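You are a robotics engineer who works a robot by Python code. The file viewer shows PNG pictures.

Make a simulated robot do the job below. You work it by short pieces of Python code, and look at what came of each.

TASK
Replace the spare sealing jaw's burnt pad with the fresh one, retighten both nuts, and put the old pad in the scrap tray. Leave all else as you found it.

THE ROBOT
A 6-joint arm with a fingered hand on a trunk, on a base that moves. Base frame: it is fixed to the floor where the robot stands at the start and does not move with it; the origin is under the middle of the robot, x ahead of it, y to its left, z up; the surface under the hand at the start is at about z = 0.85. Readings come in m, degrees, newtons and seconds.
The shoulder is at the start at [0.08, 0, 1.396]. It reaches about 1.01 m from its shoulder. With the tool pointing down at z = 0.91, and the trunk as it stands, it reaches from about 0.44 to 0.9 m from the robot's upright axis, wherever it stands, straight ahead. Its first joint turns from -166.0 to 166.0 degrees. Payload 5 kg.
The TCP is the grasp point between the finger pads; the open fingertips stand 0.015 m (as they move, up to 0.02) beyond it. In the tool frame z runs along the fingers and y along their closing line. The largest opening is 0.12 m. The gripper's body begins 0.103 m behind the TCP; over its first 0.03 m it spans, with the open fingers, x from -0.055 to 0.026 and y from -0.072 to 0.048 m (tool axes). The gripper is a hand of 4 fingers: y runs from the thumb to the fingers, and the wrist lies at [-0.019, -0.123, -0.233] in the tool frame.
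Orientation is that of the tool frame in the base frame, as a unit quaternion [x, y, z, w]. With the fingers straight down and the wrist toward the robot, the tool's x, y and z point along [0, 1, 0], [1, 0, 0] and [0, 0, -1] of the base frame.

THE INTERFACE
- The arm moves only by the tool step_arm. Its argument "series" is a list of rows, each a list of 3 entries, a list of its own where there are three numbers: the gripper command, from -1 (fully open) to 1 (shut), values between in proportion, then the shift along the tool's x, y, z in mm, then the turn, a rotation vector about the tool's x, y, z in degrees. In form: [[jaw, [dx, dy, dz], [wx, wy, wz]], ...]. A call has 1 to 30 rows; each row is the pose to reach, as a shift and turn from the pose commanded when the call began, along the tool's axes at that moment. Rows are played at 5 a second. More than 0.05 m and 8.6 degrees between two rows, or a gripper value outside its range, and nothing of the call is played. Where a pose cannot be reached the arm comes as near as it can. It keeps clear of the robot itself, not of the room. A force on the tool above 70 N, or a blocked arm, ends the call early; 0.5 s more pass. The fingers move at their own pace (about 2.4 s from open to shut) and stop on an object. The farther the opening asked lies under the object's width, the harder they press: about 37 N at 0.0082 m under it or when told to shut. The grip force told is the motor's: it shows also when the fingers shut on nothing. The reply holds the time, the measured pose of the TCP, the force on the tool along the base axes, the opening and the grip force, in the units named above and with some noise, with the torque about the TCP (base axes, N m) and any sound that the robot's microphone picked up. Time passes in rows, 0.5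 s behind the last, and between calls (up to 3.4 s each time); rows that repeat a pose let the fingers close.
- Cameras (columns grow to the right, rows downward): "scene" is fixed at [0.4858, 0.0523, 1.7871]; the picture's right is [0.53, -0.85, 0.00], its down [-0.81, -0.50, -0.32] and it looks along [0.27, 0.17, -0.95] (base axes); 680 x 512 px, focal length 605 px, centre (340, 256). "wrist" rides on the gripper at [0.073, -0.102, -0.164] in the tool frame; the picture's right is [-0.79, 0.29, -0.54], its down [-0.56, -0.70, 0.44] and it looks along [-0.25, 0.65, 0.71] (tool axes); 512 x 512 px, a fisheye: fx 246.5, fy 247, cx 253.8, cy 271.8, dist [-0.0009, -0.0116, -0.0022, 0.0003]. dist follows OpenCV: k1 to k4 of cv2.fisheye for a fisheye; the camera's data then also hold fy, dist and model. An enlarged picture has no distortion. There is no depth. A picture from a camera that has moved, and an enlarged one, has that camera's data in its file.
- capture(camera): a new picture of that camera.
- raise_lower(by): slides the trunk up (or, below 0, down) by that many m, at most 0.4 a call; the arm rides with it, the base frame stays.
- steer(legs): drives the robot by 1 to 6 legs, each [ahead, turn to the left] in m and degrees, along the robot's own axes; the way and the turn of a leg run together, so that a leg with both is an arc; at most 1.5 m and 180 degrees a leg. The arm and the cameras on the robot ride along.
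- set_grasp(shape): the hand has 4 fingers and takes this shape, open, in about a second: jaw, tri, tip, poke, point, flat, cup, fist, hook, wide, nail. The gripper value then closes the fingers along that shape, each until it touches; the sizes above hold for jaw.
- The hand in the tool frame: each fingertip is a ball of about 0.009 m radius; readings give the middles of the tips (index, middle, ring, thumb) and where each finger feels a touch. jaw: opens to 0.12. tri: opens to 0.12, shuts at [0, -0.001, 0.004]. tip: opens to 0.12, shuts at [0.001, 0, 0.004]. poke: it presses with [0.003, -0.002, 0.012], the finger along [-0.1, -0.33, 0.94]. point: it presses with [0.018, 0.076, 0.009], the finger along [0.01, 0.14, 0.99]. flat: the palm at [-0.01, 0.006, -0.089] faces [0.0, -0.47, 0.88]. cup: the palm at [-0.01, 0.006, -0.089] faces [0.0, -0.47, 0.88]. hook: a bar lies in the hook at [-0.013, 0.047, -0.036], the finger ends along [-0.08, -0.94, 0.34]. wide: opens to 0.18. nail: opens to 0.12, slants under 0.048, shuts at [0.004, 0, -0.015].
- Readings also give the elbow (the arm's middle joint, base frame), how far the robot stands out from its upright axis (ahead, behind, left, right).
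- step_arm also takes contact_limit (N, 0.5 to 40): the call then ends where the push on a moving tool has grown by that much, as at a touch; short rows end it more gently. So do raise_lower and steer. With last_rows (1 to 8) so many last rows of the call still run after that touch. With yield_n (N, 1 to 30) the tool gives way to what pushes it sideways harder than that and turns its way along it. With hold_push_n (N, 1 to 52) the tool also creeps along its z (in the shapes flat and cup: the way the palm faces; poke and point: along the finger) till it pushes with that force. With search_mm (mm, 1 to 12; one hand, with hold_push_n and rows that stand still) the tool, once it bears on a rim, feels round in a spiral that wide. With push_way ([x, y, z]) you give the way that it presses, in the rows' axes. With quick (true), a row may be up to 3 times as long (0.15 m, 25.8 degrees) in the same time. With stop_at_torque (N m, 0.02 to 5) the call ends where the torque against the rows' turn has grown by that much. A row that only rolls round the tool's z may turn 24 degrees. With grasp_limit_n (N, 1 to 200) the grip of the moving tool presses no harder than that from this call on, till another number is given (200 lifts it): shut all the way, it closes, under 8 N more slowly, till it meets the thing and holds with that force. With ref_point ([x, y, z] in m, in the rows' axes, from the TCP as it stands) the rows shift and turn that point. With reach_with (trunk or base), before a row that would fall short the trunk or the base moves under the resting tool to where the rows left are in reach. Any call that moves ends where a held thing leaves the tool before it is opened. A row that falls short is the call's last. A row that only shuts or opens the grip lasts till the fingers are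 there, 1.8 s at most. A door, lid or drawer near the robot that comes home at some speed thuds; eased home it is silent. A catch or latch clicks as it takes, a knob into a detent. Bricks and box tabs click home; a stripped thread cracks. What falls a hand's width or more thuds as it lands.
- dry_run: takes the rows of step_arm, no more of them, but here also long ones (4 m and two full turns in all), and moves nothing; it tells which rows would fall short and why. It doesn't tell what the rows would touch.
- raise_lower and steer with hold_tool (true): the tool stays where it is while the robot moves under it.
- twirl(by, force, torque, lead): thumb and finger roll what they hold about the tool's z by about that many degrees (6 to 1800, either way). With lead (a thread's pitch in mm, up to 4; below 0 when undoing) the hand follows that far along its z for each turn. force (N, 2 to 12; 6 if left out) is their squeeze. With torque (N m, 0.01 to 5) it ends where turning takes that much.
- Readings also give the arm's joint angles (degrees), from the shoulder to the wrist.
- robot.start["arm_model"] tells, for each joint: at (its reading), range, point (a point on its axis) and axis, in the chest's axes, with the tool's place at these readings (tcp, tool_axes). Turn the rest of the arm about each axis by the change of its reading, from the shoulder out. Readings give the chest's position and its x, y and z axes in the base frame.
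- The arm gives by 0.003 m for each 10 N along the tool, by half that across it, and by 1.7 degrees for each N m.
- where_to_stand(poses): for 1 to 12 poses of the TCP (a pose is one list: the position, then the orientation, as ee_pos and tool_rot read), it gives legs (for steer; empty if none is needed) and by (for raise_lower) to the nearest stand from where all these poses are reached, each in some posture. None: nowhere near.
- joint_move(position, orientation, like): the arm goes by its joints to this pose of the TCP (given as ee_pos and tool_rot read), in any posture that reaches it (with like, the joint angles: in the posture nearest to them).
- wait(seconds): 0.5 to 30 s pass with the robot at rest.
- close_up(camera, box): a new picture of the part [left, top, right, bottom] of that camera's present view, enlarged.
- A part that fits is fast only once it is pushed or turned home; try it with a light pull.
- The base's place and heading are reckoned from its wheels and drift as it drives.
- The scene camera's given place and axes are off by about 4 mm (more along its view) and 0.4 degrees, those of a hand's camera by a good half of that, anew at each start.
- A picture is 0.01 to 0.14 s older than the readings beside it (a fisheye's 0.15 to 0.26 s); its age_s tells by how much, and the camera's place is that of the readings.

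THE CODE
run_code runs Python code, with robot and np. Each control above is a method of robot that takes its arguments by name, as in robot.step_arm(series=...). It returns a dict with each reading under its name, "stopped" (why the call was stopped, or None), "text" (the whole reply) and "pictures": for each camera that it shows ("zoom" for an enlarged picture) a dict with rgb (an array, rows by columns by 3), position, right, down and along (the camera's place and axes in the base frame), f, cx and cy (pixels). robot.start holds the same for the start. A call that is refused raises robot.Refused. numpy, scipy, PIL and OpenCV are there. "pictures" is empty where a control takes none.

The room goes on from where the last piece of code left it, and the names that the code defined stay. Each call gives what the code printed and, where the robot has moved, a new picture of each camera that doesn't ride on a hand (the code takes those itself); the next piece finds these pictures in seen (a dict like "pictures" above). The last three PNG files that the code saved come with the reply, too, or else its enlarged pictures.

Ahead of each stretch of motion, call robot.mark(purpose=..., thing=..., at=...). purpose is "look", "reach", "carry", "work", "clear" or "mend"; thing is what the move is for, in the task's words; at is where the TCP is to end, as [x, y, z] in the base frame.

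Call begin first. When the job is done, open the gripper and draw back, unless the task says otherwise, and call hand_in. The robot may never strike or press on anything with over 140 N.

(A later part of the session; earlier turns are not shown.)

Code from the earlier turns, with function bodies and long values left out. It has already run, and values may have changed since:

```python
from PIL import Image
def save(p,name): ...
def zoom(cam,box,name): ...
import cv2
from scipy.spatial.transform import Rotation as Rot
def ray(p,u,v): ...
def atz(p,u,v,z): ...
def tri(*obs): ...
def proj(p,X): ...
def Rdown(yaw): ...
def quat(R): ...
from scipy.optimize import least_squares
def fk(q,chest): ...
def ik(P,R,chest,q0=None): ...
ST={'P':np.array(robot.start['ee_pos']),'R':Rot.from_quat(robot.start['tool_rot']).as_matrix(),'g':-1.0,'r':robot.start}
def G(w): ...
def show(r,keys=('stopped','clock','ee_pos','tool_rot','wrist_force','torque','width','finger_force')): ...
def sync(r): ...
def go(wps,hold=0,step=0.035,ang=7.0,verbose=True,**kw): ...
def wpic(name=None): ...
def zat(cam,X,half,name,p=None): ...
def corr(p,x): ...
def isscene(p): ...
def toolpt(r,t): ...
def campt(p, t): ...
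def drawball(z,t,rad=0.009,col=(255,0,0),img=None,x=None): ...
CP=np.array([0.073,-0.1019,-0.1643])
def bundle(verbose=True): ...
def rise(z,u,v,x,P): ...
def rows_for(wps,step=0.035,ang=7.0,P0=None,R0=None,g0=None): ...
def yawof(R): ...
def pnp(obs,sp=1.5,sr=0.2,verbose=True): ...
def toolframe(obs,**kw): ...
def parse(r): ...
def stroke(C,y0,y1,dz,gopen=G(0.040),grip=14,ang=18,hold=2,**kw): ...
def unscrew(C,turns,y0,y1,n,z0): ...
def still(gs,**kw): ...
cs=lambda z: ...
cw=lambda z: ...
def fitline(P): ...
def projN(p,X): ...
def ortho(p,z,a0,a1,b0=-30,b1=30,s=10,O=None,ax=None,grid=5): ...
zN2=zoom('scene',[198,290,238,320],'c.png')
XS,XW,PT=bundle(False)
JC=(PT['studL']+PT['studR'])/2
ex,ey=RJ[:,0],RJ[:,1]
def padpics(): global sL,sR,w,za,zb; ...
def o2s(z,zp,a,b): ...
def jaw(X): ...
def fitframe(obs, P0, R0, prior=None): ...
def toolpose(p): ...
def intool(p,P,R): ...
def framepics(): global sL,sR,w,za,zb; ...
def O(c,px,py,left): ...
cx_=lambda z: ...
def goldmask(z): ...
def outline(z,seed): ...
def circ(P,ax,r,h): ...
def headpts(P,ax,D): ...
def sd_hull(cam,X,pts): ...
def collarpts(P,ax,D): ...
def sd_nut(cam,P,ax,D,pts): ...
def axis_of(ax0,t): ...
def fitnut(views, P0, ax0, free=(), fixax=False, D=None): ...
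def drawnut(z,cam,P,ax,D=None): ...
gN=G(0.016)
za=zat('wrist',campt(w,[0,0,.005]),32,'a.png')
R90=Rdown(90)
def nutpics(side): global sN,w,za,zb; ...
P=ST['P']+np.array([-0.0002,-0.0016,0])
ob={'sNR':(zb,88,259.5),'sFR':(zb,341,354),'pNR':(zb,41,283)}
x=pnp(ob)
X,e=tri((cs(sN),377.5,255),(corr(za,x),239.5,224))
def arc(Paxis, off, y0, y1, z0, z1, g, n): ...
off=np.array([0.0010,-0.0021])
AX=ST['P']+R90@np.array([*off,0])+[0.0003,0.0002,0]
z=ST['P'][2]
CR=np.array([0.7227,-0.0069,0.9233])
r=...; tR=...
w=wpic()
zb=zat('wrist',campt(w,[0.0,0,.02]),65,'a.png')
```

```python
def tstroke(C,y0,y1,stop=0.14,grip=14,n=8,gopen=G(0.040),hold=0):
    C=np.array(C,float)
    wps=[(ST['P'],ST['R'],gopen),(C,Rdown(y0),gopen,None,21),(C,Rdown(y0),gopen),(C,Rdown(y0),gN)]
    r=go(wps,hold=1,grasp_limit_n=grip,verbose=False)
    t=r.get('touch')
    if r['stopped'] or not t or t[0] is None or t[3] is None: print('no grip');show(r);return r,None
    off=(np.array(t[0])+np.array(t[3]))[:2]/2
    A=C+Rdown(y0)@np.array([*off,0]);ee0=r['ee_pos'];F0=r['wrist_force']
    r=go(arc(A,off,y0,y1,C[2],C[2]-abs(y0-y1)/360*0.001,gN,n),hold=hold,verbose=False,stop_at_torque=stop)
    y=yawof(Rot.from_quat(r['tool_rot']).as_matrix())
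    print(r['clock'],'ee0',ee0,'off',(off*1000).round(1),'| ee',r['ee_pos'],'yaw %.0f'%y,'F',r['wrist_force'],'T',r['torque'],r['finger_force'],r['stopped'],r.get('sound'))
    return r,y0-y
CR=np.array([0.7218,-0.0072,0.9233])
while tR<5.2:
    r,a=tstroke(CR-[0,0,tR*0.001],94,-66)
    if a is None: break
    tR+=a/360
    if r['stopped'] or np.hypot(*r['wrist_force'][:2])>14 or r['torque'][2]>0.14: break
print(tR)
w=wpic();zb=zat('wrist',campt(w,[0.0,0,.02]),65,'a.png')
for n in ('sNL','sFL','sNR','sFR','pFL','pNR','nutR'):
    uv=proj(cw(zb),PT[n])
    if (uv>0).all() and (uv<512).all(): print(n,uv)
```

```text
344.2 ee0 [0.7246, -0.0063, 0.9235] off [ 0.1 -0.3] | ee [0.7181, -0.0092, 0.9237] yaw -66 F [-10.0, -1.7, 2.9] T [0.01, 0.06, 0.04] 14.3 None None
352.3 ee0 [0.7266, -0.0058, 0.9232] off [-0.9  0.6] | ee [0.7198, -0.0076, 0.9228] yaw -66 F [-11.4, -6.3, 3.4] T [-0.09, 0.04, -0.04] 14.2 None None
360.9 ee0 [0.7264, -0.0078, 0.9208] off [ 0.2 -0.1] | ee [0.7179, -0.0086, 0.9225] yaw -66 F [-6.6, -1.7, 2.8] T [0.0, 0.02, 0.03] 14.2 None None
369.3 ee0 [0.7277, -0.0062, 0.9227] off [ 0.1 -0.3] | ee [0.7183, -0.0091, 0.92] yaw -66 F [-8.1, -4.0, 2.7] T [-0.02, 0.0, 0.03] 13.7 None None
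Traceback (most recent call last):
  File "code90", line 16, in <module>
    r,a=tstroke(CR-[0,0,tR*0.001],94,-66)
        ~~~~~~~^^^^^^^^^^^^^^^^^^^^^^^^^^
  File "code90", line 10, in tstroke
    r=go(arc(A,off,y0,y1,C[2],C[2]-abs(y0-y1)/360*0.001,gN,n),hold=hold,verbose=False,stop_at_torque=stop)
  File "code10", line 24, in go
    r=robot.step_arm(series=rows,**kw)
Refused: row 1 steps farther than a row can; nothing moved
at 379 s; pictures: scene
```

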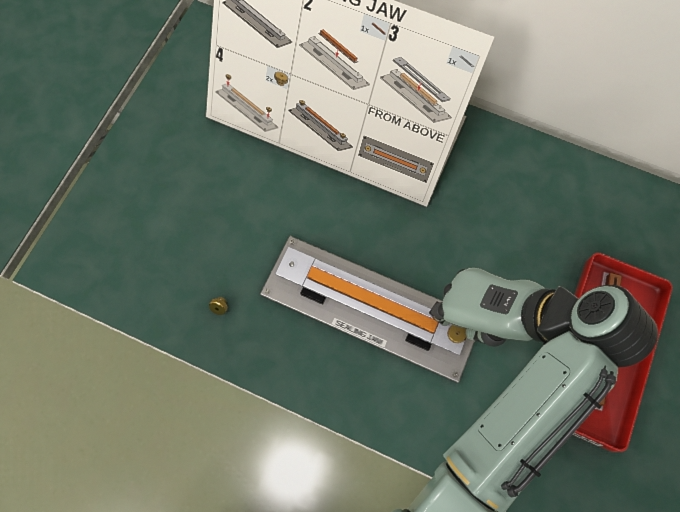

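```python
print(tR);print(ST['r']['text']);print(ST['P'])
nutpics('R')
print(campt(w,[0,0,0]))
```

```text
2.654782257816268
clock: 379.1
ee_pos: [0.7318, -0.0055, 0.9222]
tool_rot: [-0.025, 1.0, 0.002, 0.008]
wrist_force: [25.0, 2.2, 2.6]
mean force: [25.05, 1.45, 2.87]
torque: [0.18, -0.26, -0.74]
width: 0.024
finger_force: 14.3
shape: tip
fingertips: [[-0.0002, 0.0244, 0.0049], [-0.011, -0.0023, -0.0691], [-0.0331, -0.0049, -0.0772], [-0.0009, -0.0189, 0.0032]]
touch: [[0.0044, 0.0307, 0.0126], -, -, [0.0028, -0.0119, 0.0028]]
joint angles: [10.9, 52.3, 0.0, 53.9, 39.1, -110.1, -91.4]
elbow: [0.4213, -0.0659, 1.0987]
joints allow a turn about the tool's z of: [180.0, -30.0]
trunk travel left (down, up): [-0.597, 0.243]
robot x, y, heading: [-0.0001, 0.0015, -0.0]
stands out: [0.794, 0.296, 0.338, 0.338]
chest position: [0.004, 0.0005, 1.318]
chest axes: [[1.0, 0.0, -0.0028], [0.0, 1.0, -0.0002], [0.0028, 0.0002, 1.0]]
[ 0.7218 -0.0072  0.9206]
sNR [ 60.9973 226.0909]
sFR [312.3082 339.8673]
pNR [ 14.95   245.5749]
[ 0.7327 -0.0059  0.9228]
at 382 s; pictures: a.png, b.png, c.png
```

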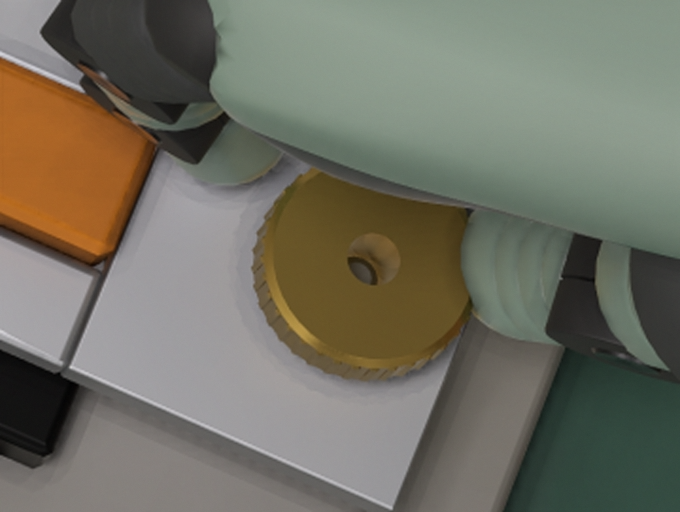

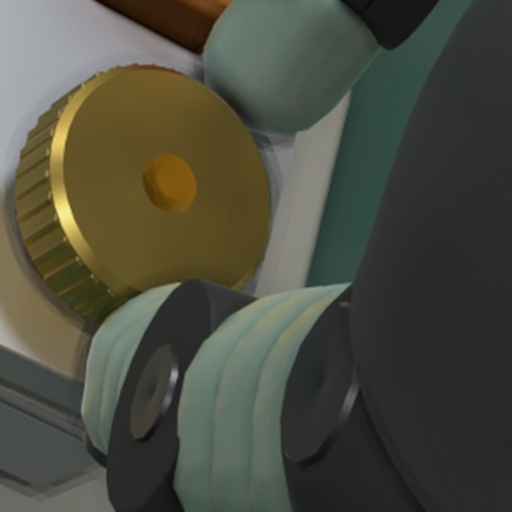

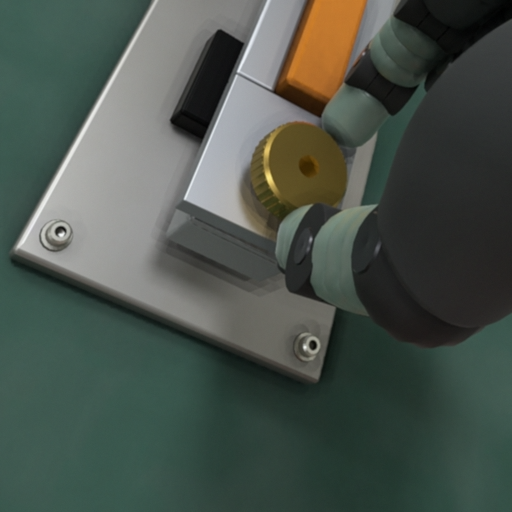

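```python
robot.mark(purpose='mend',thing='right nut',at=ST['P'].tolist())
r=go([(ST['P'],Rdown(54),G(0.037),None,8)],hold=2)
print(r.get('mean force'),r.get('touch'),r['fingertips'])
w=wpic()
sL=zoom('scene',[255,230,355,305],'a.png');sR=zoom('scene',[395,295,495,370],'a.png')
Image.fromarray(np.hstack([ortho(cs(sL),0.9013,160,95),ortho(cs(sR),0.9013,-95,-160)])).save('a.png')
zb=zat('wrist',campt(w,[0.005,0.005,.025]),70,'b.png')
zc=zat('wrist',JC+ex*0.09+[0,0,-0.012],40,'c.png')
for n in ('sNL','sFL','sNR','sFR','pFL','pNR','nutR'):
    uv=proj(cw(zb),PT[n])
    if (uv>0).all() and (uv<512).all(): print(n,uv)
```

```text
stopped: None | clock: 385.2 | ee_pos: [0.7226, -0.0061, 0.9207] | tool_rot: [0.308, 0.951, -0.002, -0.002] | wrist_force: [-0.5, 0.3, -0.2] | torque: [0.02, 0.01, 0.01] | width: 0.0408 | finger_force: 0.1
[-0.24, 0.12, 0.25] None [[0.0, 0.0282, 0.0036], [-0.0106, -0.0037, -0.0564], [-0.033, -0.0084, -0.0662], [-0.0003, -0.0287, 0.0032]]
sNR [ 91.5294 413.8212]
sFR [355.479  315.2859]
pNR [ 60.3457 462.3064]
nutR [311.1086 218.6418]
at 385 s; pictures: scene, a.png, b.png, c.png
```

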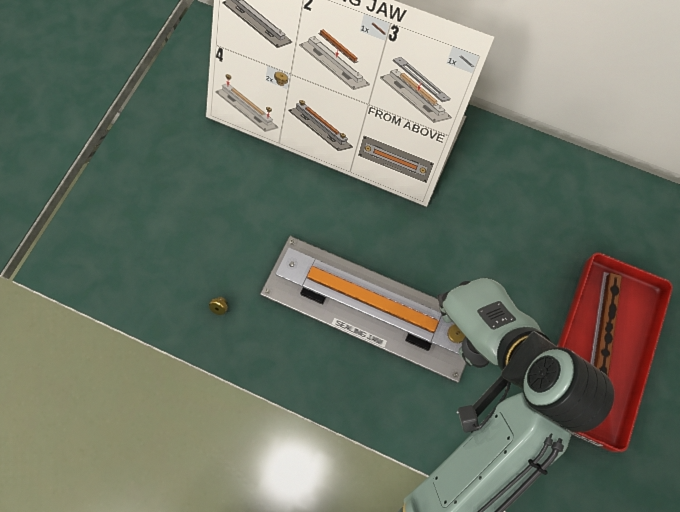

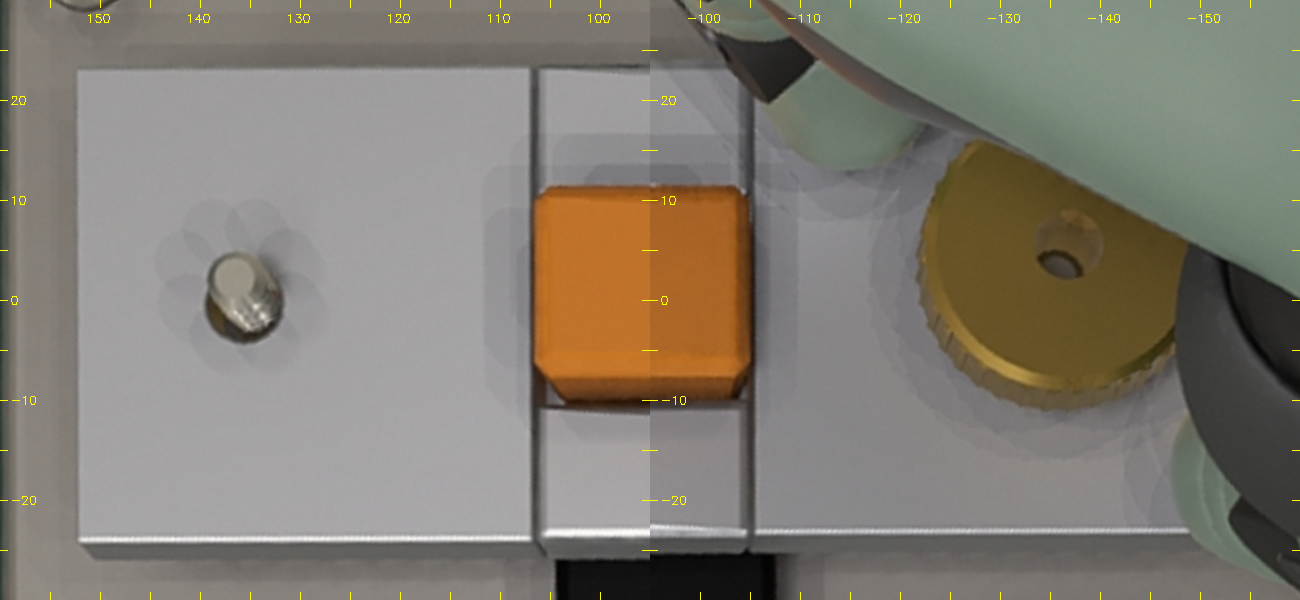

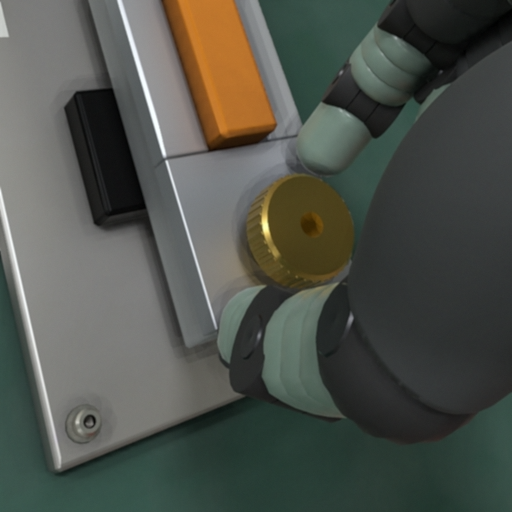

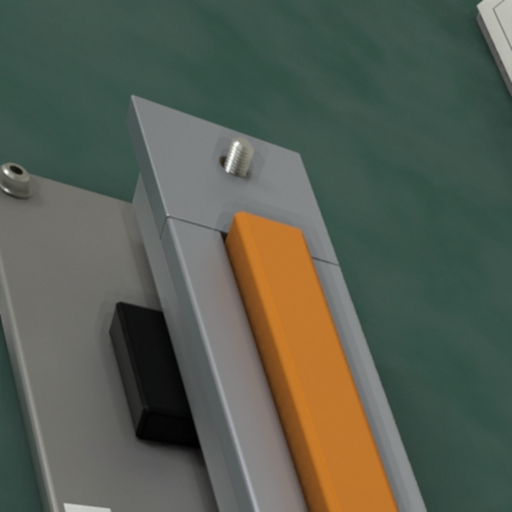

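```python
zp=0.9013
ob={'sNR':(zb,90.5,421),'pNR':(zb,58,470),'sNL':(zc,16,170),'studL':(zc,243,146)}
x=pnp(ob)
for nm,s_,l,px,py,z_,u,v in [('pad R near',sR,0,750,365,zb,221,136),('pad R far',sR,0,746,190,zb,276,124),('pad L near',sL,1,536,365,zc,238,213),('pad L far',sL,1,540,190,zc,301,229),
    ('frame seam R',sR,0,750,530,zb,165,158),('frame seam L',sL,1,535,538,zc,168,217),('frame NL',sL,1,78,539,zc,132,95),('nut',sR,0,1069,243,zb,312,223.5)]:
    X,e=tri(O(s_,px,py,l),(corr(z_,x),u,v));print(nm,jaw(X),e)
Pt,Rt=toolframe(ob,verbose=False);print(Pt,ST['P'],Rt.T@(X-Pt)*1000)
```

```text
base shift mm [-0.4777  1.289   0.8562] rot [ 0.1135 -0.197  -0.1025] res [-0.8  0.1  0.5 -0.2  0.3  1.3  0.1 -1.5]
pad R near [-104.1    -8.8   908.56] [0.7, 0.7]
pad R far [-103.7     8.17  910.76] [0.4, 0.4]
pad L near [104.93  -8.39 909.38] [0.1, 0.1]
pad L far [104.35   8.44 910.69] [0.0, 0.0]
frame seam R [-104.95  -23.01  900.78] [0.2, 0.2]
frame seam L [106.41 -23.83 901.55] [0.0, 0.0]
frame NL [152.   -24.04 901.98] [0.0, 0.0]
nut [-134.84    0.32  921.64] [0.1, 0.1]
[ 0.7219 -0.0052  0.921 ] [ 0.7218 -0.0072  0.9206] [-1.2666  0.2388 -0.6305]
at 385 s; pictures: none, as the robot has not moved
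```

```python
def tstroke(C,y0,y1,stop=0.12,grip=16,n=7,gopen=G(0.038),hold=0,gclose=None):
    C=np.array(C,float);gc=gN if gclose is None else gclose
    wps=[]
    if ST['g']>gopen+.05: wps.append((ST['P'],ST['R'],gopen))
    wps+=[(C,Rdown(y0),gopen,None,20),(C,Rdown(y0),gc)]
    r=go(wps,hold=2,grasp_limit_n=grip,verbose=False)
    t=r.get('touch')
    if r['stopped'] or not t or t[0] is None or t[3] is None or np.hypot(*r['wrist_force'][:2])>8: print('no clean grip');show(r);return r,None
    off=(np.array(t[0])+np.array(t[3]))[:2]/2*0.7
    A=C+Rdown(y0)@np.array([*off,0]);ee0=r['ee_pos'];F0=r['wrist_force']
    r=go(arc(A,off,y0,y1,C[2],C[2]-abs(y0-y1)/360*0.001,gc,n),hold=hold,verbose=False,stop_at_torque=stop)
    y=yawof(Rot.from_quat(r['tool_rot']).as_matrix())
    if r['stopped']: ST['R']=Rdown(y)
    print(r['clock'],'ee0',ee0,F0,'off',(off*1000).round(1),'| ee',r['ee_pos'],'yaw %.0f'%y,'F',r['wrist_force'],'T',r['torque'],r['finger_force'],r['stopped'],r.get('sound'))
    return r,y0-y
robot.mark(purpose='work',thing='right nut',at=[0.7227,-0.0073,0.92])
CR=np.array([0.7227,-0.0073,0.9210]);t2=0
while t2<2.0:
    r,a=tstroke(CR-[0,0,min(t2,1.0)*0.001],54,-44)
    if a is None: break
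    t2+=a/360
    if r['stopped'] or np.hypot(*r['wrist_force'][:2])>9 or r['torque'][2]>0.13: break
print(t2)
w=wpic();zb=zat('wrist',campt(w,[0.0,0,.02]),65,'a.png')
```

```text
389.1 ee0 [0.7234, -0.0074, 0.9193] [-0.7, 0.8, 0.0] off [1.1 0.4] | ee [0.722, -0.0063, 0.9197] yaw -44 F [2.3, 2.4, 0.5] T [0.01, -0.01, 0.06] 16.2 None None
395.0 ee0 [0.7234, -0.0068, 0.9202] [0.4, 0.0, -0.1] off [0.2 0.8] | ee [0.7229, -0.0059, 0.9196] yaw -44 F [0.8, 0.3, 0.8] T [0.01, -0.02, 0.04] 15.8 None None
400.9 ee0 [0.7231, -0.0062, 0.9196] [1.6, 0.1, 0.1] off [0.8 0.1] | ee [0.7236, -0.0069, 0.919] yaw -44 F [2.9, 2.1, 1.2] T [-0.02, -0.04, 0.03] 16.2 None None
406.9 ee0 [0.7226, -0.0073, 0.9188] [1.5, 1.1, -0.2] off [0.7 0. ] | ee [0.7219, -0.008, 0.918] yaw -44 F [1.7, 0.6, -0.4] T [0.02, -0.03, 0.02] 16.0 None None
412.9 ee0 [0.7232, -0.0073, 0.9172] [-0.4, 0.3, -0.4] off [-0.3  0.7] | ee [0.7233, -0.0059, 0.9191] yaw -44 F [0.5, 2.5, 0.2] T [-0.02, 0.02, 0.05] 12.6 None None
419.2 ee0 [0.723, -0.0062, 0.9207] [0.2, -0.3, 0.1] off [0.2 0.1] | ee [0.722, -0.0073, 0.9194] yaw -44 F [1.4, 1.1, 0.5] T [-0.02, -0.02, 0.14] 15.7 None None
1.6368724220379034
at 419 s; pictures: scene, a.png
```

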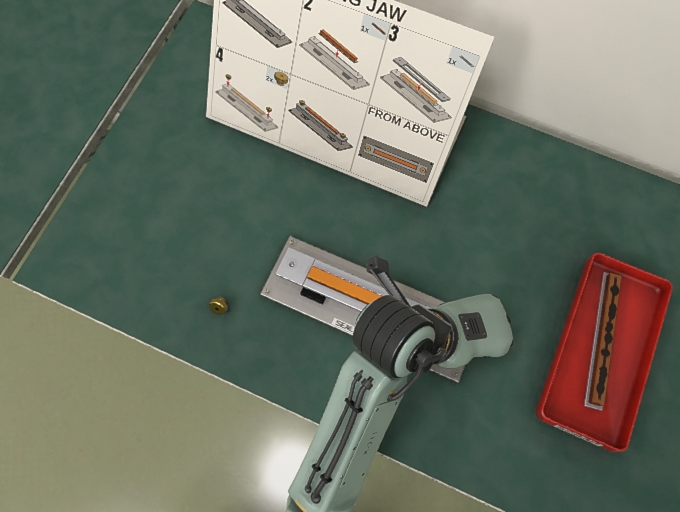

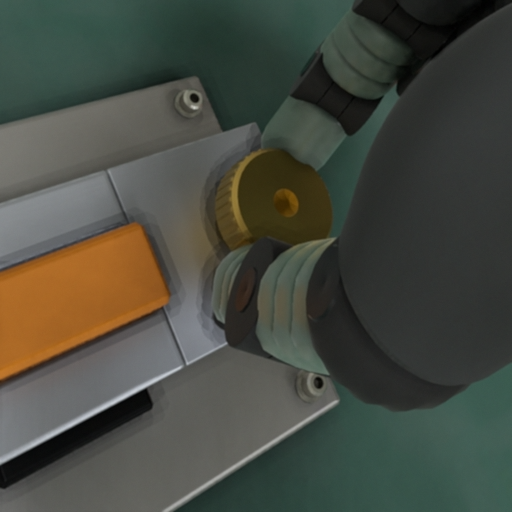

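```python
gH=G(0.010)
r=still([gH,gH,gH],grasp_limit_n=30)
P=ST['P'].copy()
r=go([(P,Rdown(-60),gH,None,2.0)],hold=2,stop_at_torque=0.2)
print(yawof(Rot.from_quat(r['tool_rot']).as_matrix()),r.get('mean force'),r.get('touch'),r['fingertips'],r.get('sound'))
w=wpic();zb2=zat('wrist',campt(w,[0.0,0,.005]),30,'a.png')
```

```text
stopped: None | clock: 420.0 | ee_pos: [0.7219, -0.0071, 0.9192] | tool_rot: [0.92, 0.392, 0.001, 0.001] | wrist_force: [-0.7, -1.0, -0.1] | torque: [0.01, -0.02, 0.1] | width: 0.0197 | finger_force: 29.8
stopped: None | clock: 422.1 | ee_pos: [0.7218, -0.0072, 0.9194] | tool_rot: [0.966, 0.259, 0.001, 0.003] | wrist_force: [-1.8, -0.2, -0.2] | torque: [-0.02, -0.02, 0.13] | width: 0.0184 | finger_force: 30.3
-59.982240988652684 [-2.96, -0.47, 0.42] [[0.0019, 0.0134, 0.0047], None, None, [-0.001, -0.014, 0.0023]] [[0.0016, 0.0186, 0.0051], [-0.0106, -0.0026, -0.0694], [-0.0337, -0.0052, -0.0781], [-0.0017, -0.02, 0.0029]] None
at 422 s; pictures: scene, a.png
```

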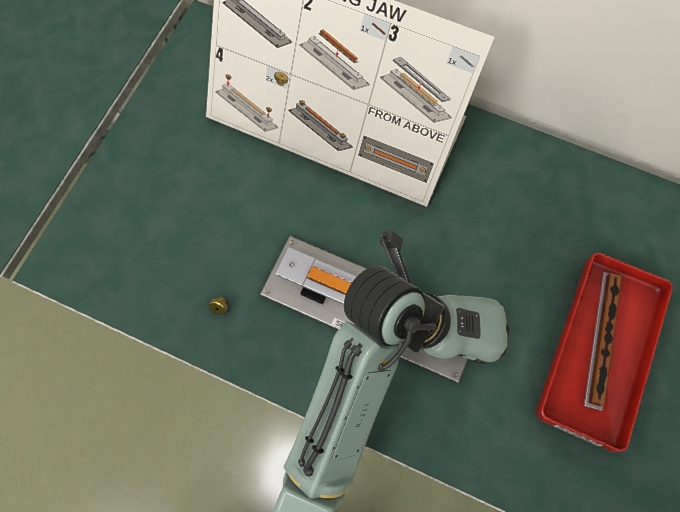

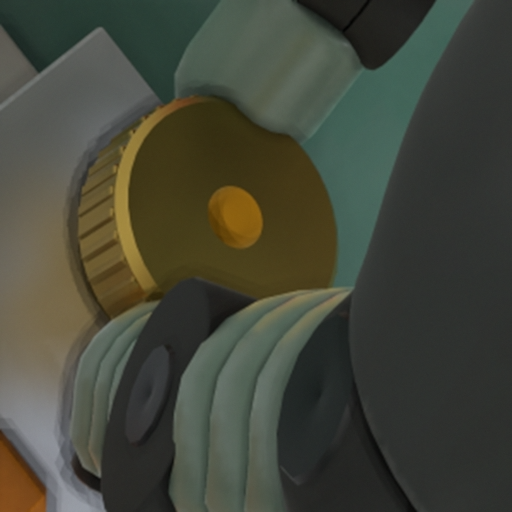

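```python
C=CR-[0,0,0.0012]
r=go([(ST['P'],Rdown(-48),G(0.031),None,12),(C,Rdown(-30),G(0.038),None,18),(C,Rdown(54),G(0.038),None,21),(C,Rdown(54),gH)],hold=4,grasp_limit_n=30)
print(r.get('touch'),r['fingertips'])
w=wpic();k0=zat('wrist',campt(w,[0.0,0,.003]),24,'a.png');kk=[k0]
for y in (24,-6):
    r=go([(C,Rdown(y),gH,None,4.0)],hold=2,stop_at_torque=0.28)
    print(yawof(Rot.from_quat(r['tool_rot']).as_matrix()),r.get('mean force'),r.get('touch'),r['fingertips'],r.get('sound'))
    w=wpic();kk.append(zat('wrist',campt(w,[0.0,0,.003]),24,'a.png'))
    if r['stopped'] or r['torque'][2]>0.27: break
Image.fromarray(np.hstack([k['rgb'] for k in kk])).save('a.png')
```

```text
stopped: None | clock: 425.8 | ee_pos: [0.7225, -0.0065, 0.9187] | tool_rot: [0.309, 0.951, 0.0, 0.002] | wrist_force: [-0.3, 1.3, -0.3] | torque: [0.08, -0.02, 0.04] | width: 0.0211 | finger_force: 29.8
[[0.0003, 0.0141, 0.0046], None, None, [0.0005, -0.0145, 0.0025]] [[0.0008, 0.0187, 0.0051], [-0.011, -0.0041, -0.0692], [-0.033, -0.0074, -0.0768], [-0.0017, -0.02, 0.0029]]
stopped: None | clock: 428.1 | ee_pos: [0.7227, -0.0065, 0.9189] | tool_rot: [0.543, 0.84, 0.002, 0.0] | wrist_force: [0.7, -1.2, -0.2] | torque: [0.03, -0.03, 0.19] | width: 0.0201 | finger_force: 29.8
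24.240227305724108 [1.6, -0.89, 0.51] [[0.0006, 0.0132, 0.0043], None, None, [-0.0026, -0.0138, 0.0025]] [[0.0013, 0.0181, 0.0046], [-0.0108, -0.0031, -0.0684], [-0.0327, -0.0048, -0.0782], [-0.0025, -0.0215, 0.0025]] None
stopped: None | clock: 430.5 | ee_pos: [0.7229, -0.0082, 0.9175] | tool_rot: [0.741, 0.671, 0.002, 0.002] | wrist_force: [1.5, -2.6, -0.2] | torque: [0.04, -0.1, 0.28] | width: 0.0201 | finger_force: 30.0
-5.6762829251120746 [1.58, -2.4, 0.25] [[0.003, 0.014, 0.0054], None, None, [0.0, -0.0131, 0.0022]] [[0.0052, 0.0193, 0.0049], [-0.0107, -0.002, -0.0694], [-0.0327, -0.0048, -0.0782], [-0.0018, -0.02, 0.0015]] None
at 431 s; pictures: scene, a.png
```

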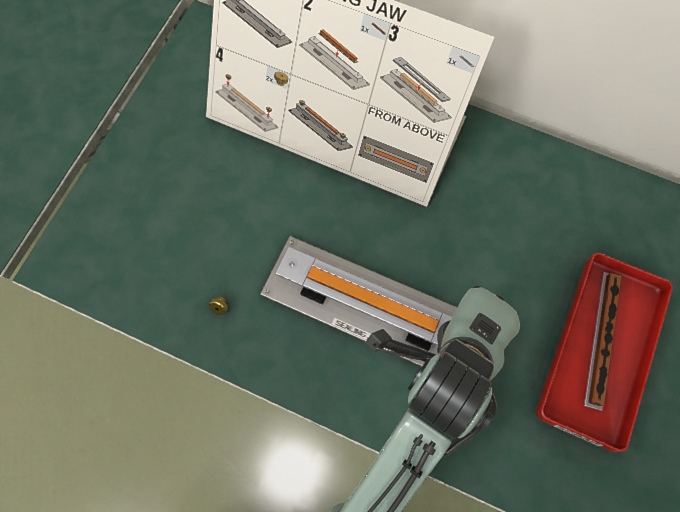

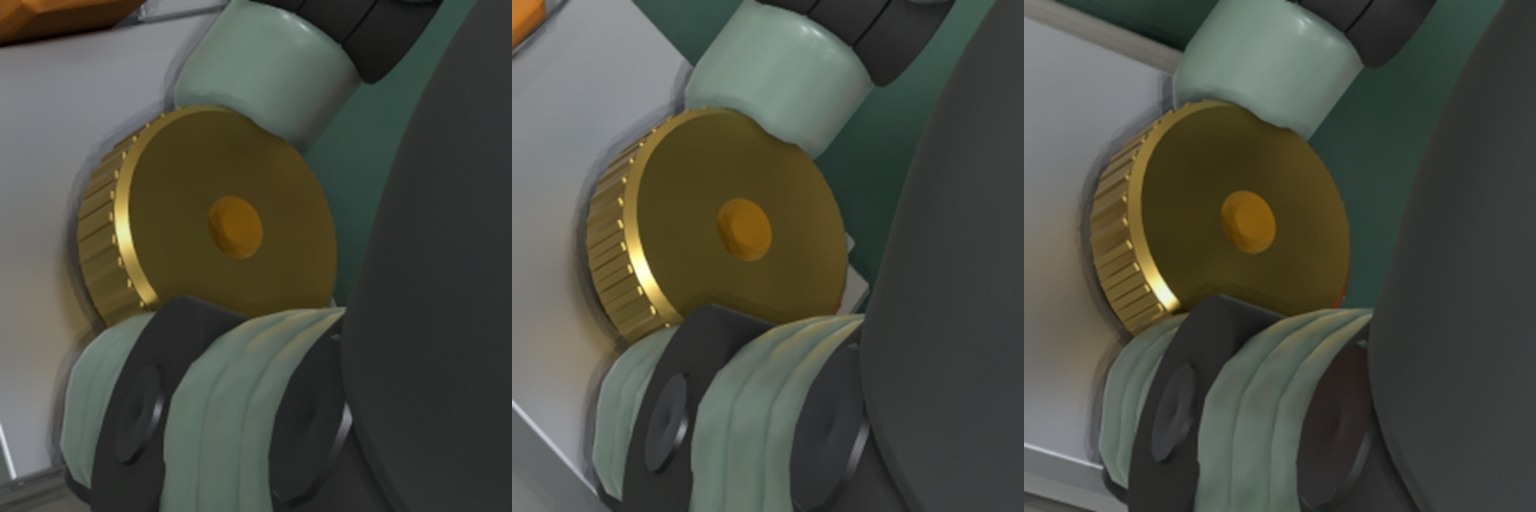

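```python
kk=[kk[-1]]
for y in (-24,-42):
    r=go([(C,Rdown(y),1.0,None,3.0)],hold=2,stop_at_torque=0.2,grasp_limit_n=37)
    print(yawof(Rot.from_quat(r['tool_rot']).as_matrix()),r.get('mean force'),r.get('touch'),r['fingertips'],r.get('sound'))
    w=wpic();kk.append(zat('wrist',campt(w,[0.0,0,.003]),24,'a.png'))
    if r['stopped'] or r['torque'][2]>0.38 or abs(r['fingertips'][0][0])>0.009: break
Image.fromarray(np.hstack([k['rgb'] for k in kk])).save('a.png')
```

```text
stopped: stopped in row 5: the torque grew by the amount asked; the commanded pose is now the measured one | clock: 432.7 | ee_pos: [0.7321, -0.0103, 0.9176] | tool_rot: [0.813, 0.582, 0.002, 0.004] | wrist_force: [20.4, -1.6, -4.2] | torque: [0.01, -0.04, -0.05] | width: 0.0145 | finger_force: 36.7
-18.804381541084226 None [[0.0032, 0.0064, 0.0011], None, None, None] [[0.0028, 0.01, 0.003], [-0.0107, -0.002, -0.0694], [-0.0327, -0.0048, -0.0782], [0.0155, 0.0152, -0.013]] None
at 433 s; pictures: scene, a.png
```

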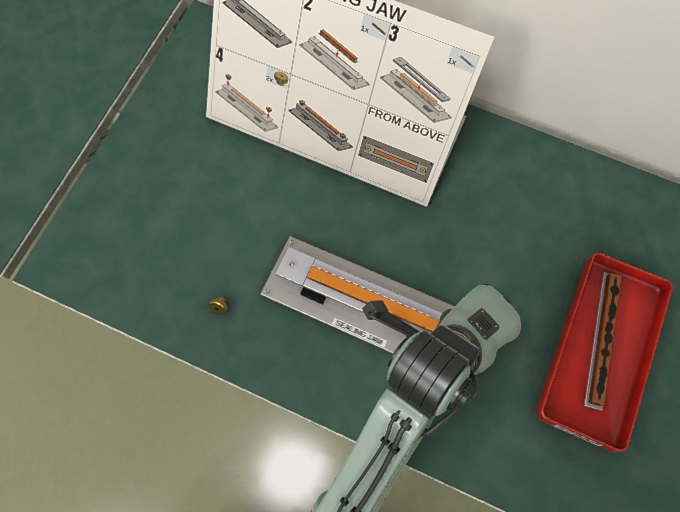

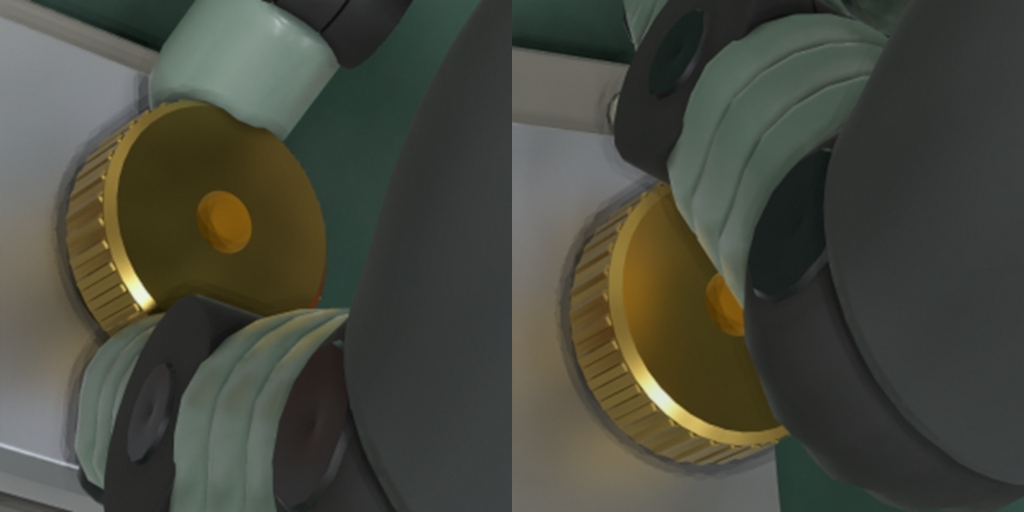

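```python
robot.mark(purpose='clear',thing='right nut',at=[0.724,-0.007,0.945])
Rn=ST['R'].copy();yn=yawof(Rn)
r=go([(ST['P']+[0.001,0,.008],Rn,G(0.024)),(ST['P']+[-0.001,0.001,.02],Rn,G(0.036)),(np.array([0.724,-0.007,0.945]),Rdown(yn),G(0.046))],hold=3,grasp_limit_n=14)
print(r.get('mean force'),r.get('touch'),r['fingertips'])
w=wpic();k4=zat('wrist',PT['nutR']-[0,0,.003],24,'a.png')
zb=zat('wrist',PT['nutR']+[0,0.01,-.02],70,'b.png')
def unwrap(z,uv,rad=13.6,h=2.0):
    c=cw(z);P=atz(c,*uv,0.9202);a=np.radians(np.arange(0,360,0.25));hs=np.linspace(0.3,8,40)
    X=P+np.stack([np.cos(a)[None]*rad/1000+0*hs[:,None],np.sin(a)[None]*rad/1000+0*hs[:,None],-hs[:,None]/1000+0*a[None]],-1)
    u,v=projN(c,X);return cv2.remap(z['rgb'],(u-.5).astype(np.float32),(v-.5).astype(np.float32),cv2.INTER_CUBIC)
Image.fromarray(np.vstack([unwrap(zb2,(236,217)),unwrap(k0,(236,228)),unwrap(kk[0],(224.5,222))])[:,300:1200].repeat(2,0).repeat(2,1)).save('c.png')
```

```text
stopped: None | clock: 434.6 | ee_pos: [0.7155, -0.0037, 0.9465] | tool_rot: [0.813, 0.583, -0.002, 0.0] | wrist_force: [0.0, 0.0, 0.3] | torque: [0.01, 0.02, 0.04] | width: 0.0451 | finger_force: 0.1
[-0.18, -0.03, -0.03] None [[-0.0008, 0.0322, 0.004], [-0.0126, -0.0041, -0.055], [-0.0328, -0.0078, -0.0661], [0.0005, -0.0332, 0.0026]]
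at 435 s; pictures: scene, a.png, b.png, c.png
```

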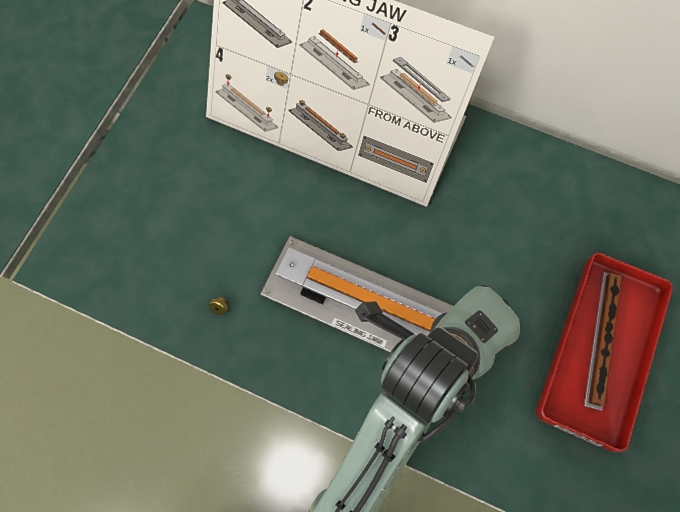

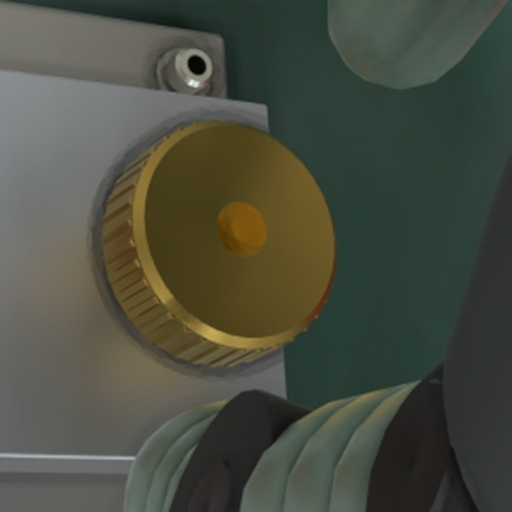

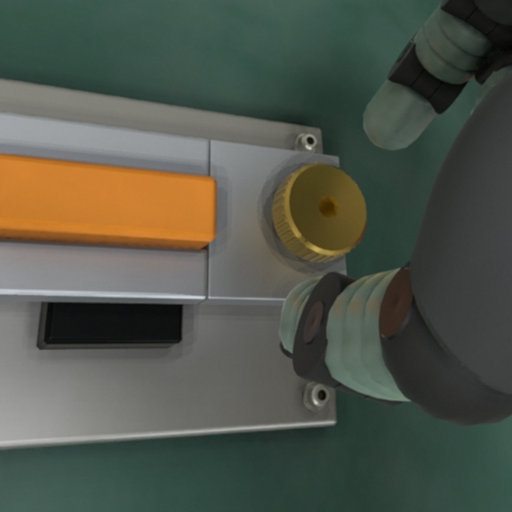

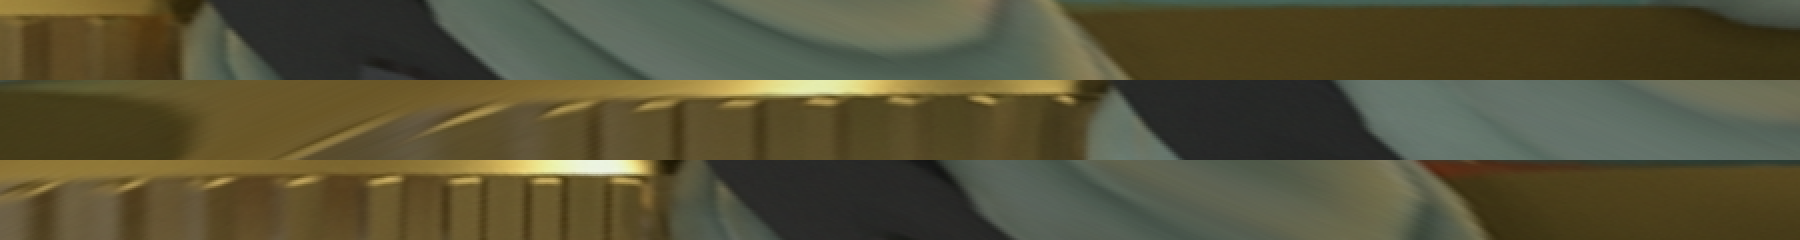

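```python
ST['P']=campt(w,[0,0,0]);ST['R']=Rot.from_quat(r['tool_rot']).as_matrix()
zN3=zoom('scene',[198,290,238,320],'c.png')
print('nut moved since?',np.abs(zN3['rgb'].astype(float)-zN2['rgb']).mean())
# top face centre and the collar's foot give the axis' heading
T3=atz(cs(zN3),321.5,320.5,0.8672);print(T3)
best=[]
pts=outline(zN3,(321,320))[::4]
def f(x):
    th,ph=np.radians(x[2:4]);ax=np.array([np.sin(th)*np.cos(ph),np.sin(th)*np.sin(ph),np.cos(th)]);P=np.array([x[0]/1000,x[1]/1000,0.8672])
    D=dict(R=x[4],c=x[5],T=x[6],rc=x[7],H=19.0)
    return np.r_[sd_nut(cs(zN3),P,ax,D,pts),(proj(cs(zN3),P)-[321.5,320.5])*5,(x[4:]-[14,1.1,10,7.5])/[.1,.1,.15,.15]]
s=least_squares(f,[T3[0]*1000,T3[1]*1000,58.5,194,14,1.1,10,7.5],loss='soft_l1');print(s.x,np.median(np.abs(s.fun)))
th,ph=np.radians(s.x[2:4]);AXN=np.array([np.sin(th)*np.cos(ph),np.sin(th)*np.sin(ph),np.cos(th)]);TOPN=np.array([s.x[0]/1000,s.x[1]/1000,0.8672])
Image.fromarray(drawnut(zN3,cs(zN3),TOPN,AXN,dict(R=s.x[4],c=s.x[5],T=s.x[6],rc=s.x[7],H=19.))).save('a.png')
def tiltR(ax):
    zt=-ax;yt=np.cross([0,0,1.],zt);yt/=np.linalg.norm(yt);return np.array([np.cross(yt,zt),yt,zt]).T
RN=tiltR(AXN);print(RN)
GN=TOPN+RN@np.array([-0.0005,0.0008,0.001])
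q=np.array(ST['r']['joint angles'])
wp=[([0.68,0.09,0.985],Rdown(20),G(0.048)),(GN-RN[:,2]*0.045+[0,-0.01,0.05],RN,G(0.048)),(GN-RN[:,2]*0.03+[0,0,0.006],RN,G(0.048),0.025)]
rows=rows_for(wp,ang=8.2,step=0.04);print(len(rows));print(robot.dry_run(series=rows_for(wp+[(GN,RN,0)],ang=8.4,step=0.045)[:30])['text'])
for row in rows[::2]+rows_for([(GN,RN,0)],ang=200,step=1):
    P=ST['P']+ST['R']@np.array(row[1])/1000;R=ST['R']@Rot.from_rotvec(np.radians(row[2])).as_matrix()
    q,e=ik(P,R,np.array([0,0,1.318]),q);pp=fk(q,np.array([0,0,1.318]))[2]
    print(P.round(3),q.round(0),round(e,1),'cam',(P+R@CP).round(3),'elbow',pp[3].round(2),'wrist',pp[5].round(2))
```

```text
nut moved since? 1.4306659773284314
[0.5718 0.3302 0.8672]
[571.8527 330.2165  59.0994 193.5787  14.1179   1.3463   9.846    7.8544] 0.6082278140049624
[[-0.4992 -0.2348  0.8341]
 [-0.1206  0.972   0.2015]
 [-0.8581  0.     -0.5136]]
21
every row is in reach
fingertips at the last pose, as now bent (base frame): [[0.57, 0.365, 0.864], [0.534, 0.319, 0.905], [0.536, 0.316, 0.928], [0.583, 0.301, 0.865]]
[0.709 0.014 0.955] [ -2.  29.   0. 104.  -8. -97.   9.] 0.0 cam [0.623 0.106 1.12 ] elbow [0.31 0.01 0.98] wrist [0.59 0.02 1.19]
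[0.694 0.052 0.97 ] [  -3.   29.    0.  107.    1. -100.   -1.] 0.0 cam [0.587 0.117 1.134] elbow [0.31 0.01 0.98] wrist [0.57 0.02 1.2 ]
[0.68  0.09  0.985] [  -3.   30.    0.  108.   10. -103.  -11.] 0.0 cam [0.559 0.124 1.149] elbow [0.32 0.01 0.99] wrist [0.57 0.03 1.22]
[0.658 0.124 0.978] [ -7.  24.   0. 116.  11. -97. -22.] 0.0 cam [0.508 0.143 1.12 ] elbow [0.28 0.03 0.96] wrist [0.53 0.06 1.2 ]
[0.635 0.158 0.971] [-11.  18.   0. 121.  12. -91. -33.] 0.0 cam [0.465 0.155 1.088] elbow [0.24 0.03 0.94] wrist [0.49 0.08 1.18]
[0.613 0.193 0.964] [-15.  13.   0. 125.  14. -84. -45.] 0.0 cam [0.43  0.162 1.055] elbow [0.2  0.03 0.93] wrist [0.45 0.1  1.15]
[0.591 0.227 0.957] [-19.   7.   0. 127.  17. -77. -58.] 0.0 cam [0.405 0.165 1.024] elbow [0.17 0.03 0.92] wrist [0.42 0.12 1.13]
[0.569 0.261 0.951] [-22.   3.   0. 127.  21. -71. -72.] 0.0 cam [0.39  0.166 0.996] elbow [0.14 0.02 0.91] wrist [0.4  0.13 1.11]
[0.546 0.295 0.944] [-25.   0.   0. 127.  26. -67. -88.] 0.0 cam [0.385 0.169 0.972] elbow [0.12 0.02 0.91] wrist [0.39 0.14 1.09]
[0.539 0.317 0.923] [-27.  -1.   0. 123.  29. -63. -97.] 0.0 cam [0.39  0.176 0.945] elbow [0.11 0.01 0.91] wrist [0.38 0.15 1.06]
[0.548 0.325 0.889] [ -27.   -1.    0.  117.   30.  -57. -100.] 0.0 cam [0.398 0.184 0.91 ] elbow [0.11 0.01 0.91] wrist [0.39 0.16 1.02]
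[0.573 0.331 0.867] [ -26.    1.    0.  111.   33.  -54. -103.] 0.0 cam [0.423 0.19  0.889] elbow [0.12 0.02 0.91] wrist [0.42 0.17 1.  ]
at 435 s; pictures: scene, c.png, a.png
```

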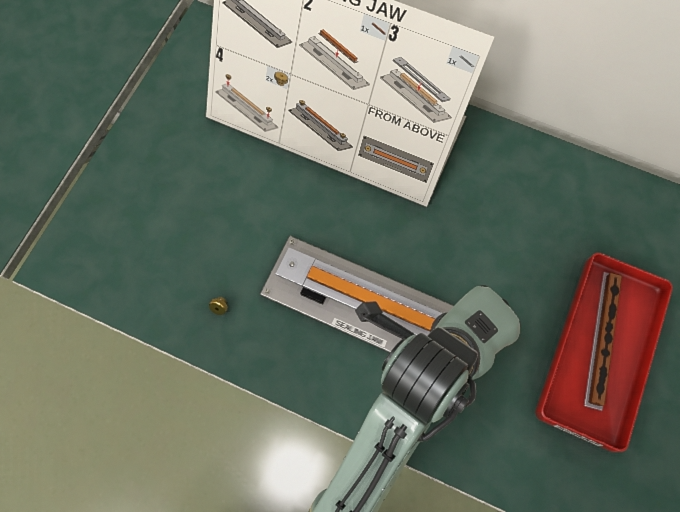

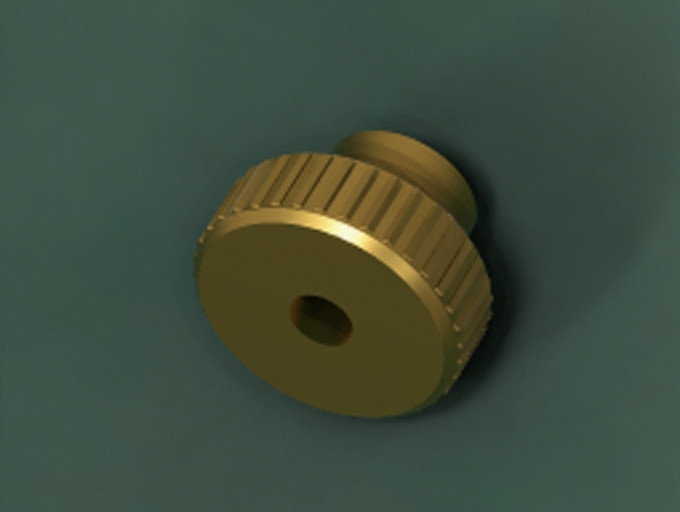

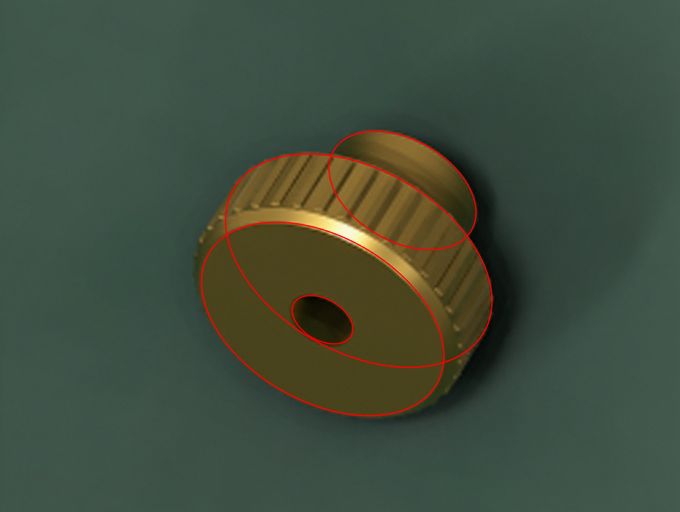

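```python
ND=dict(R=14.05,c=1.3,T=9.9,rc=7.8,H=19.0)
robot.mark(purpose='reach',thing='left nut',at=GN.tolist())
r=go(wp,ang=8.2,step=0.04,hold=3)
print(r['fingertips'],r['joint angles'],r['elbow'])
w=wpic('w.png');print(toolpose(w))
za=zat('wrist',TOPN-AXN*0.006,32,'a.png')
zb=zat('wrist',PT['sNL']+[0.02,-0.01,0.015],45,'b.png')
print(proj(cw(za),TOPN))
for n in ('sNL','studL','sFL'):print(n,proj(cw(zb),PT[n]))
```

```text
stopped: None | clock: 439.5 | ee_pos: [0.5491, 0.326, 0.8867] | tool_rot: [-0.101, 0.865, 0.057, 0.489] | wrist_force: [0.8, -0.1, 0.5] | torque: [-0.04, 0.0, 0.03] | width: 0.0475 | finger_force: 0.2
[[0.0002, 0.0334, 0.0058], [-0.0117, -0.0054, -0.0553], [-0.0328, -0.0078, -0.0661], [-0.0009, -0.0336, 0.0032]] [-27.5, -1.3, 0.0, 117.3, 29.9, -56.7, -99.4] [0.1041, 0.0154, 0.9083]
(array([0.5479, 0.3281, 0.8874]), array([[-0.5027, -0.2325,  0.8327],
       [-0.1182,  0.9726,  0.2001],
       [-0.8564,  0.0022, -0.5163]]))
[252.5021 222.5839]
sNL [231.5541 108.2458]
studL [349.8402 314.9616]
sFL [249.7689 193.8343]
at 440 s; pictures: scene, w.png, a.png, b.png
```

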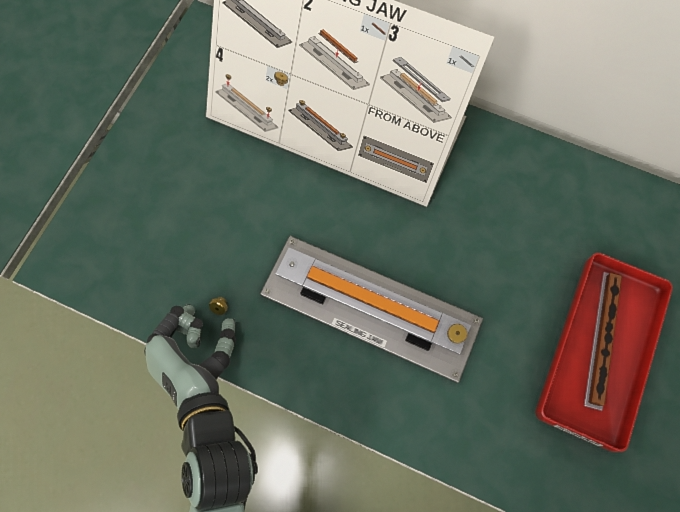

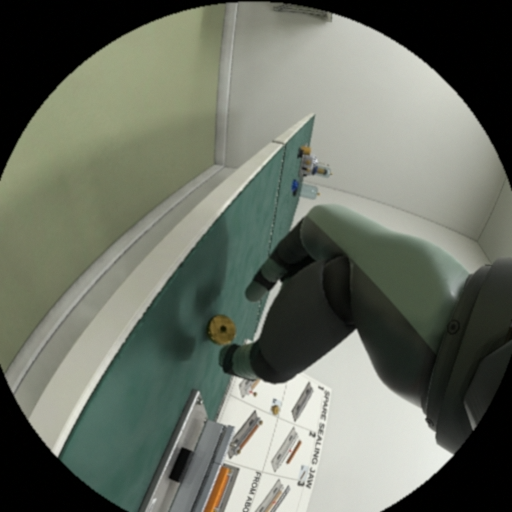

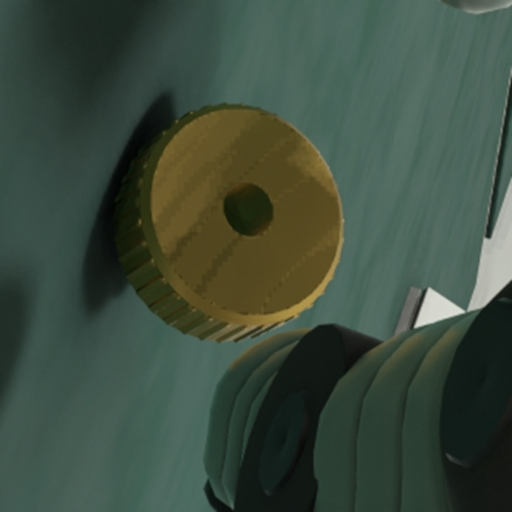

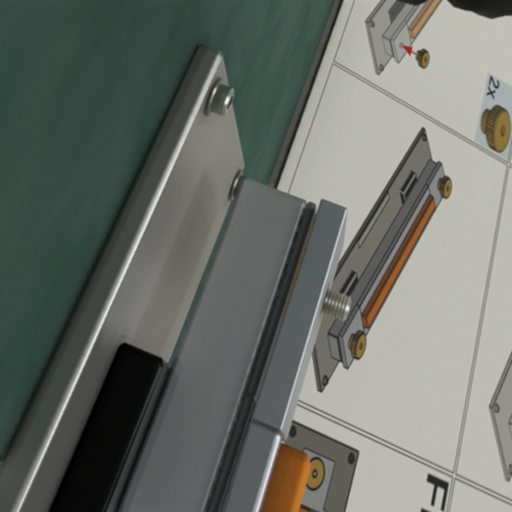

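```python
zc=zat('wrist',JC+ex*0.135-ey*0.022+[0,0,-0.014],18,'a.png')
zd=zoom('wrist',[165,440,237,512],'b.png')
sR=zoom('scene',[425,310,485,355],'c.png')
```

```text
at 440 s; pictures: a.png, b.png, c.png
```

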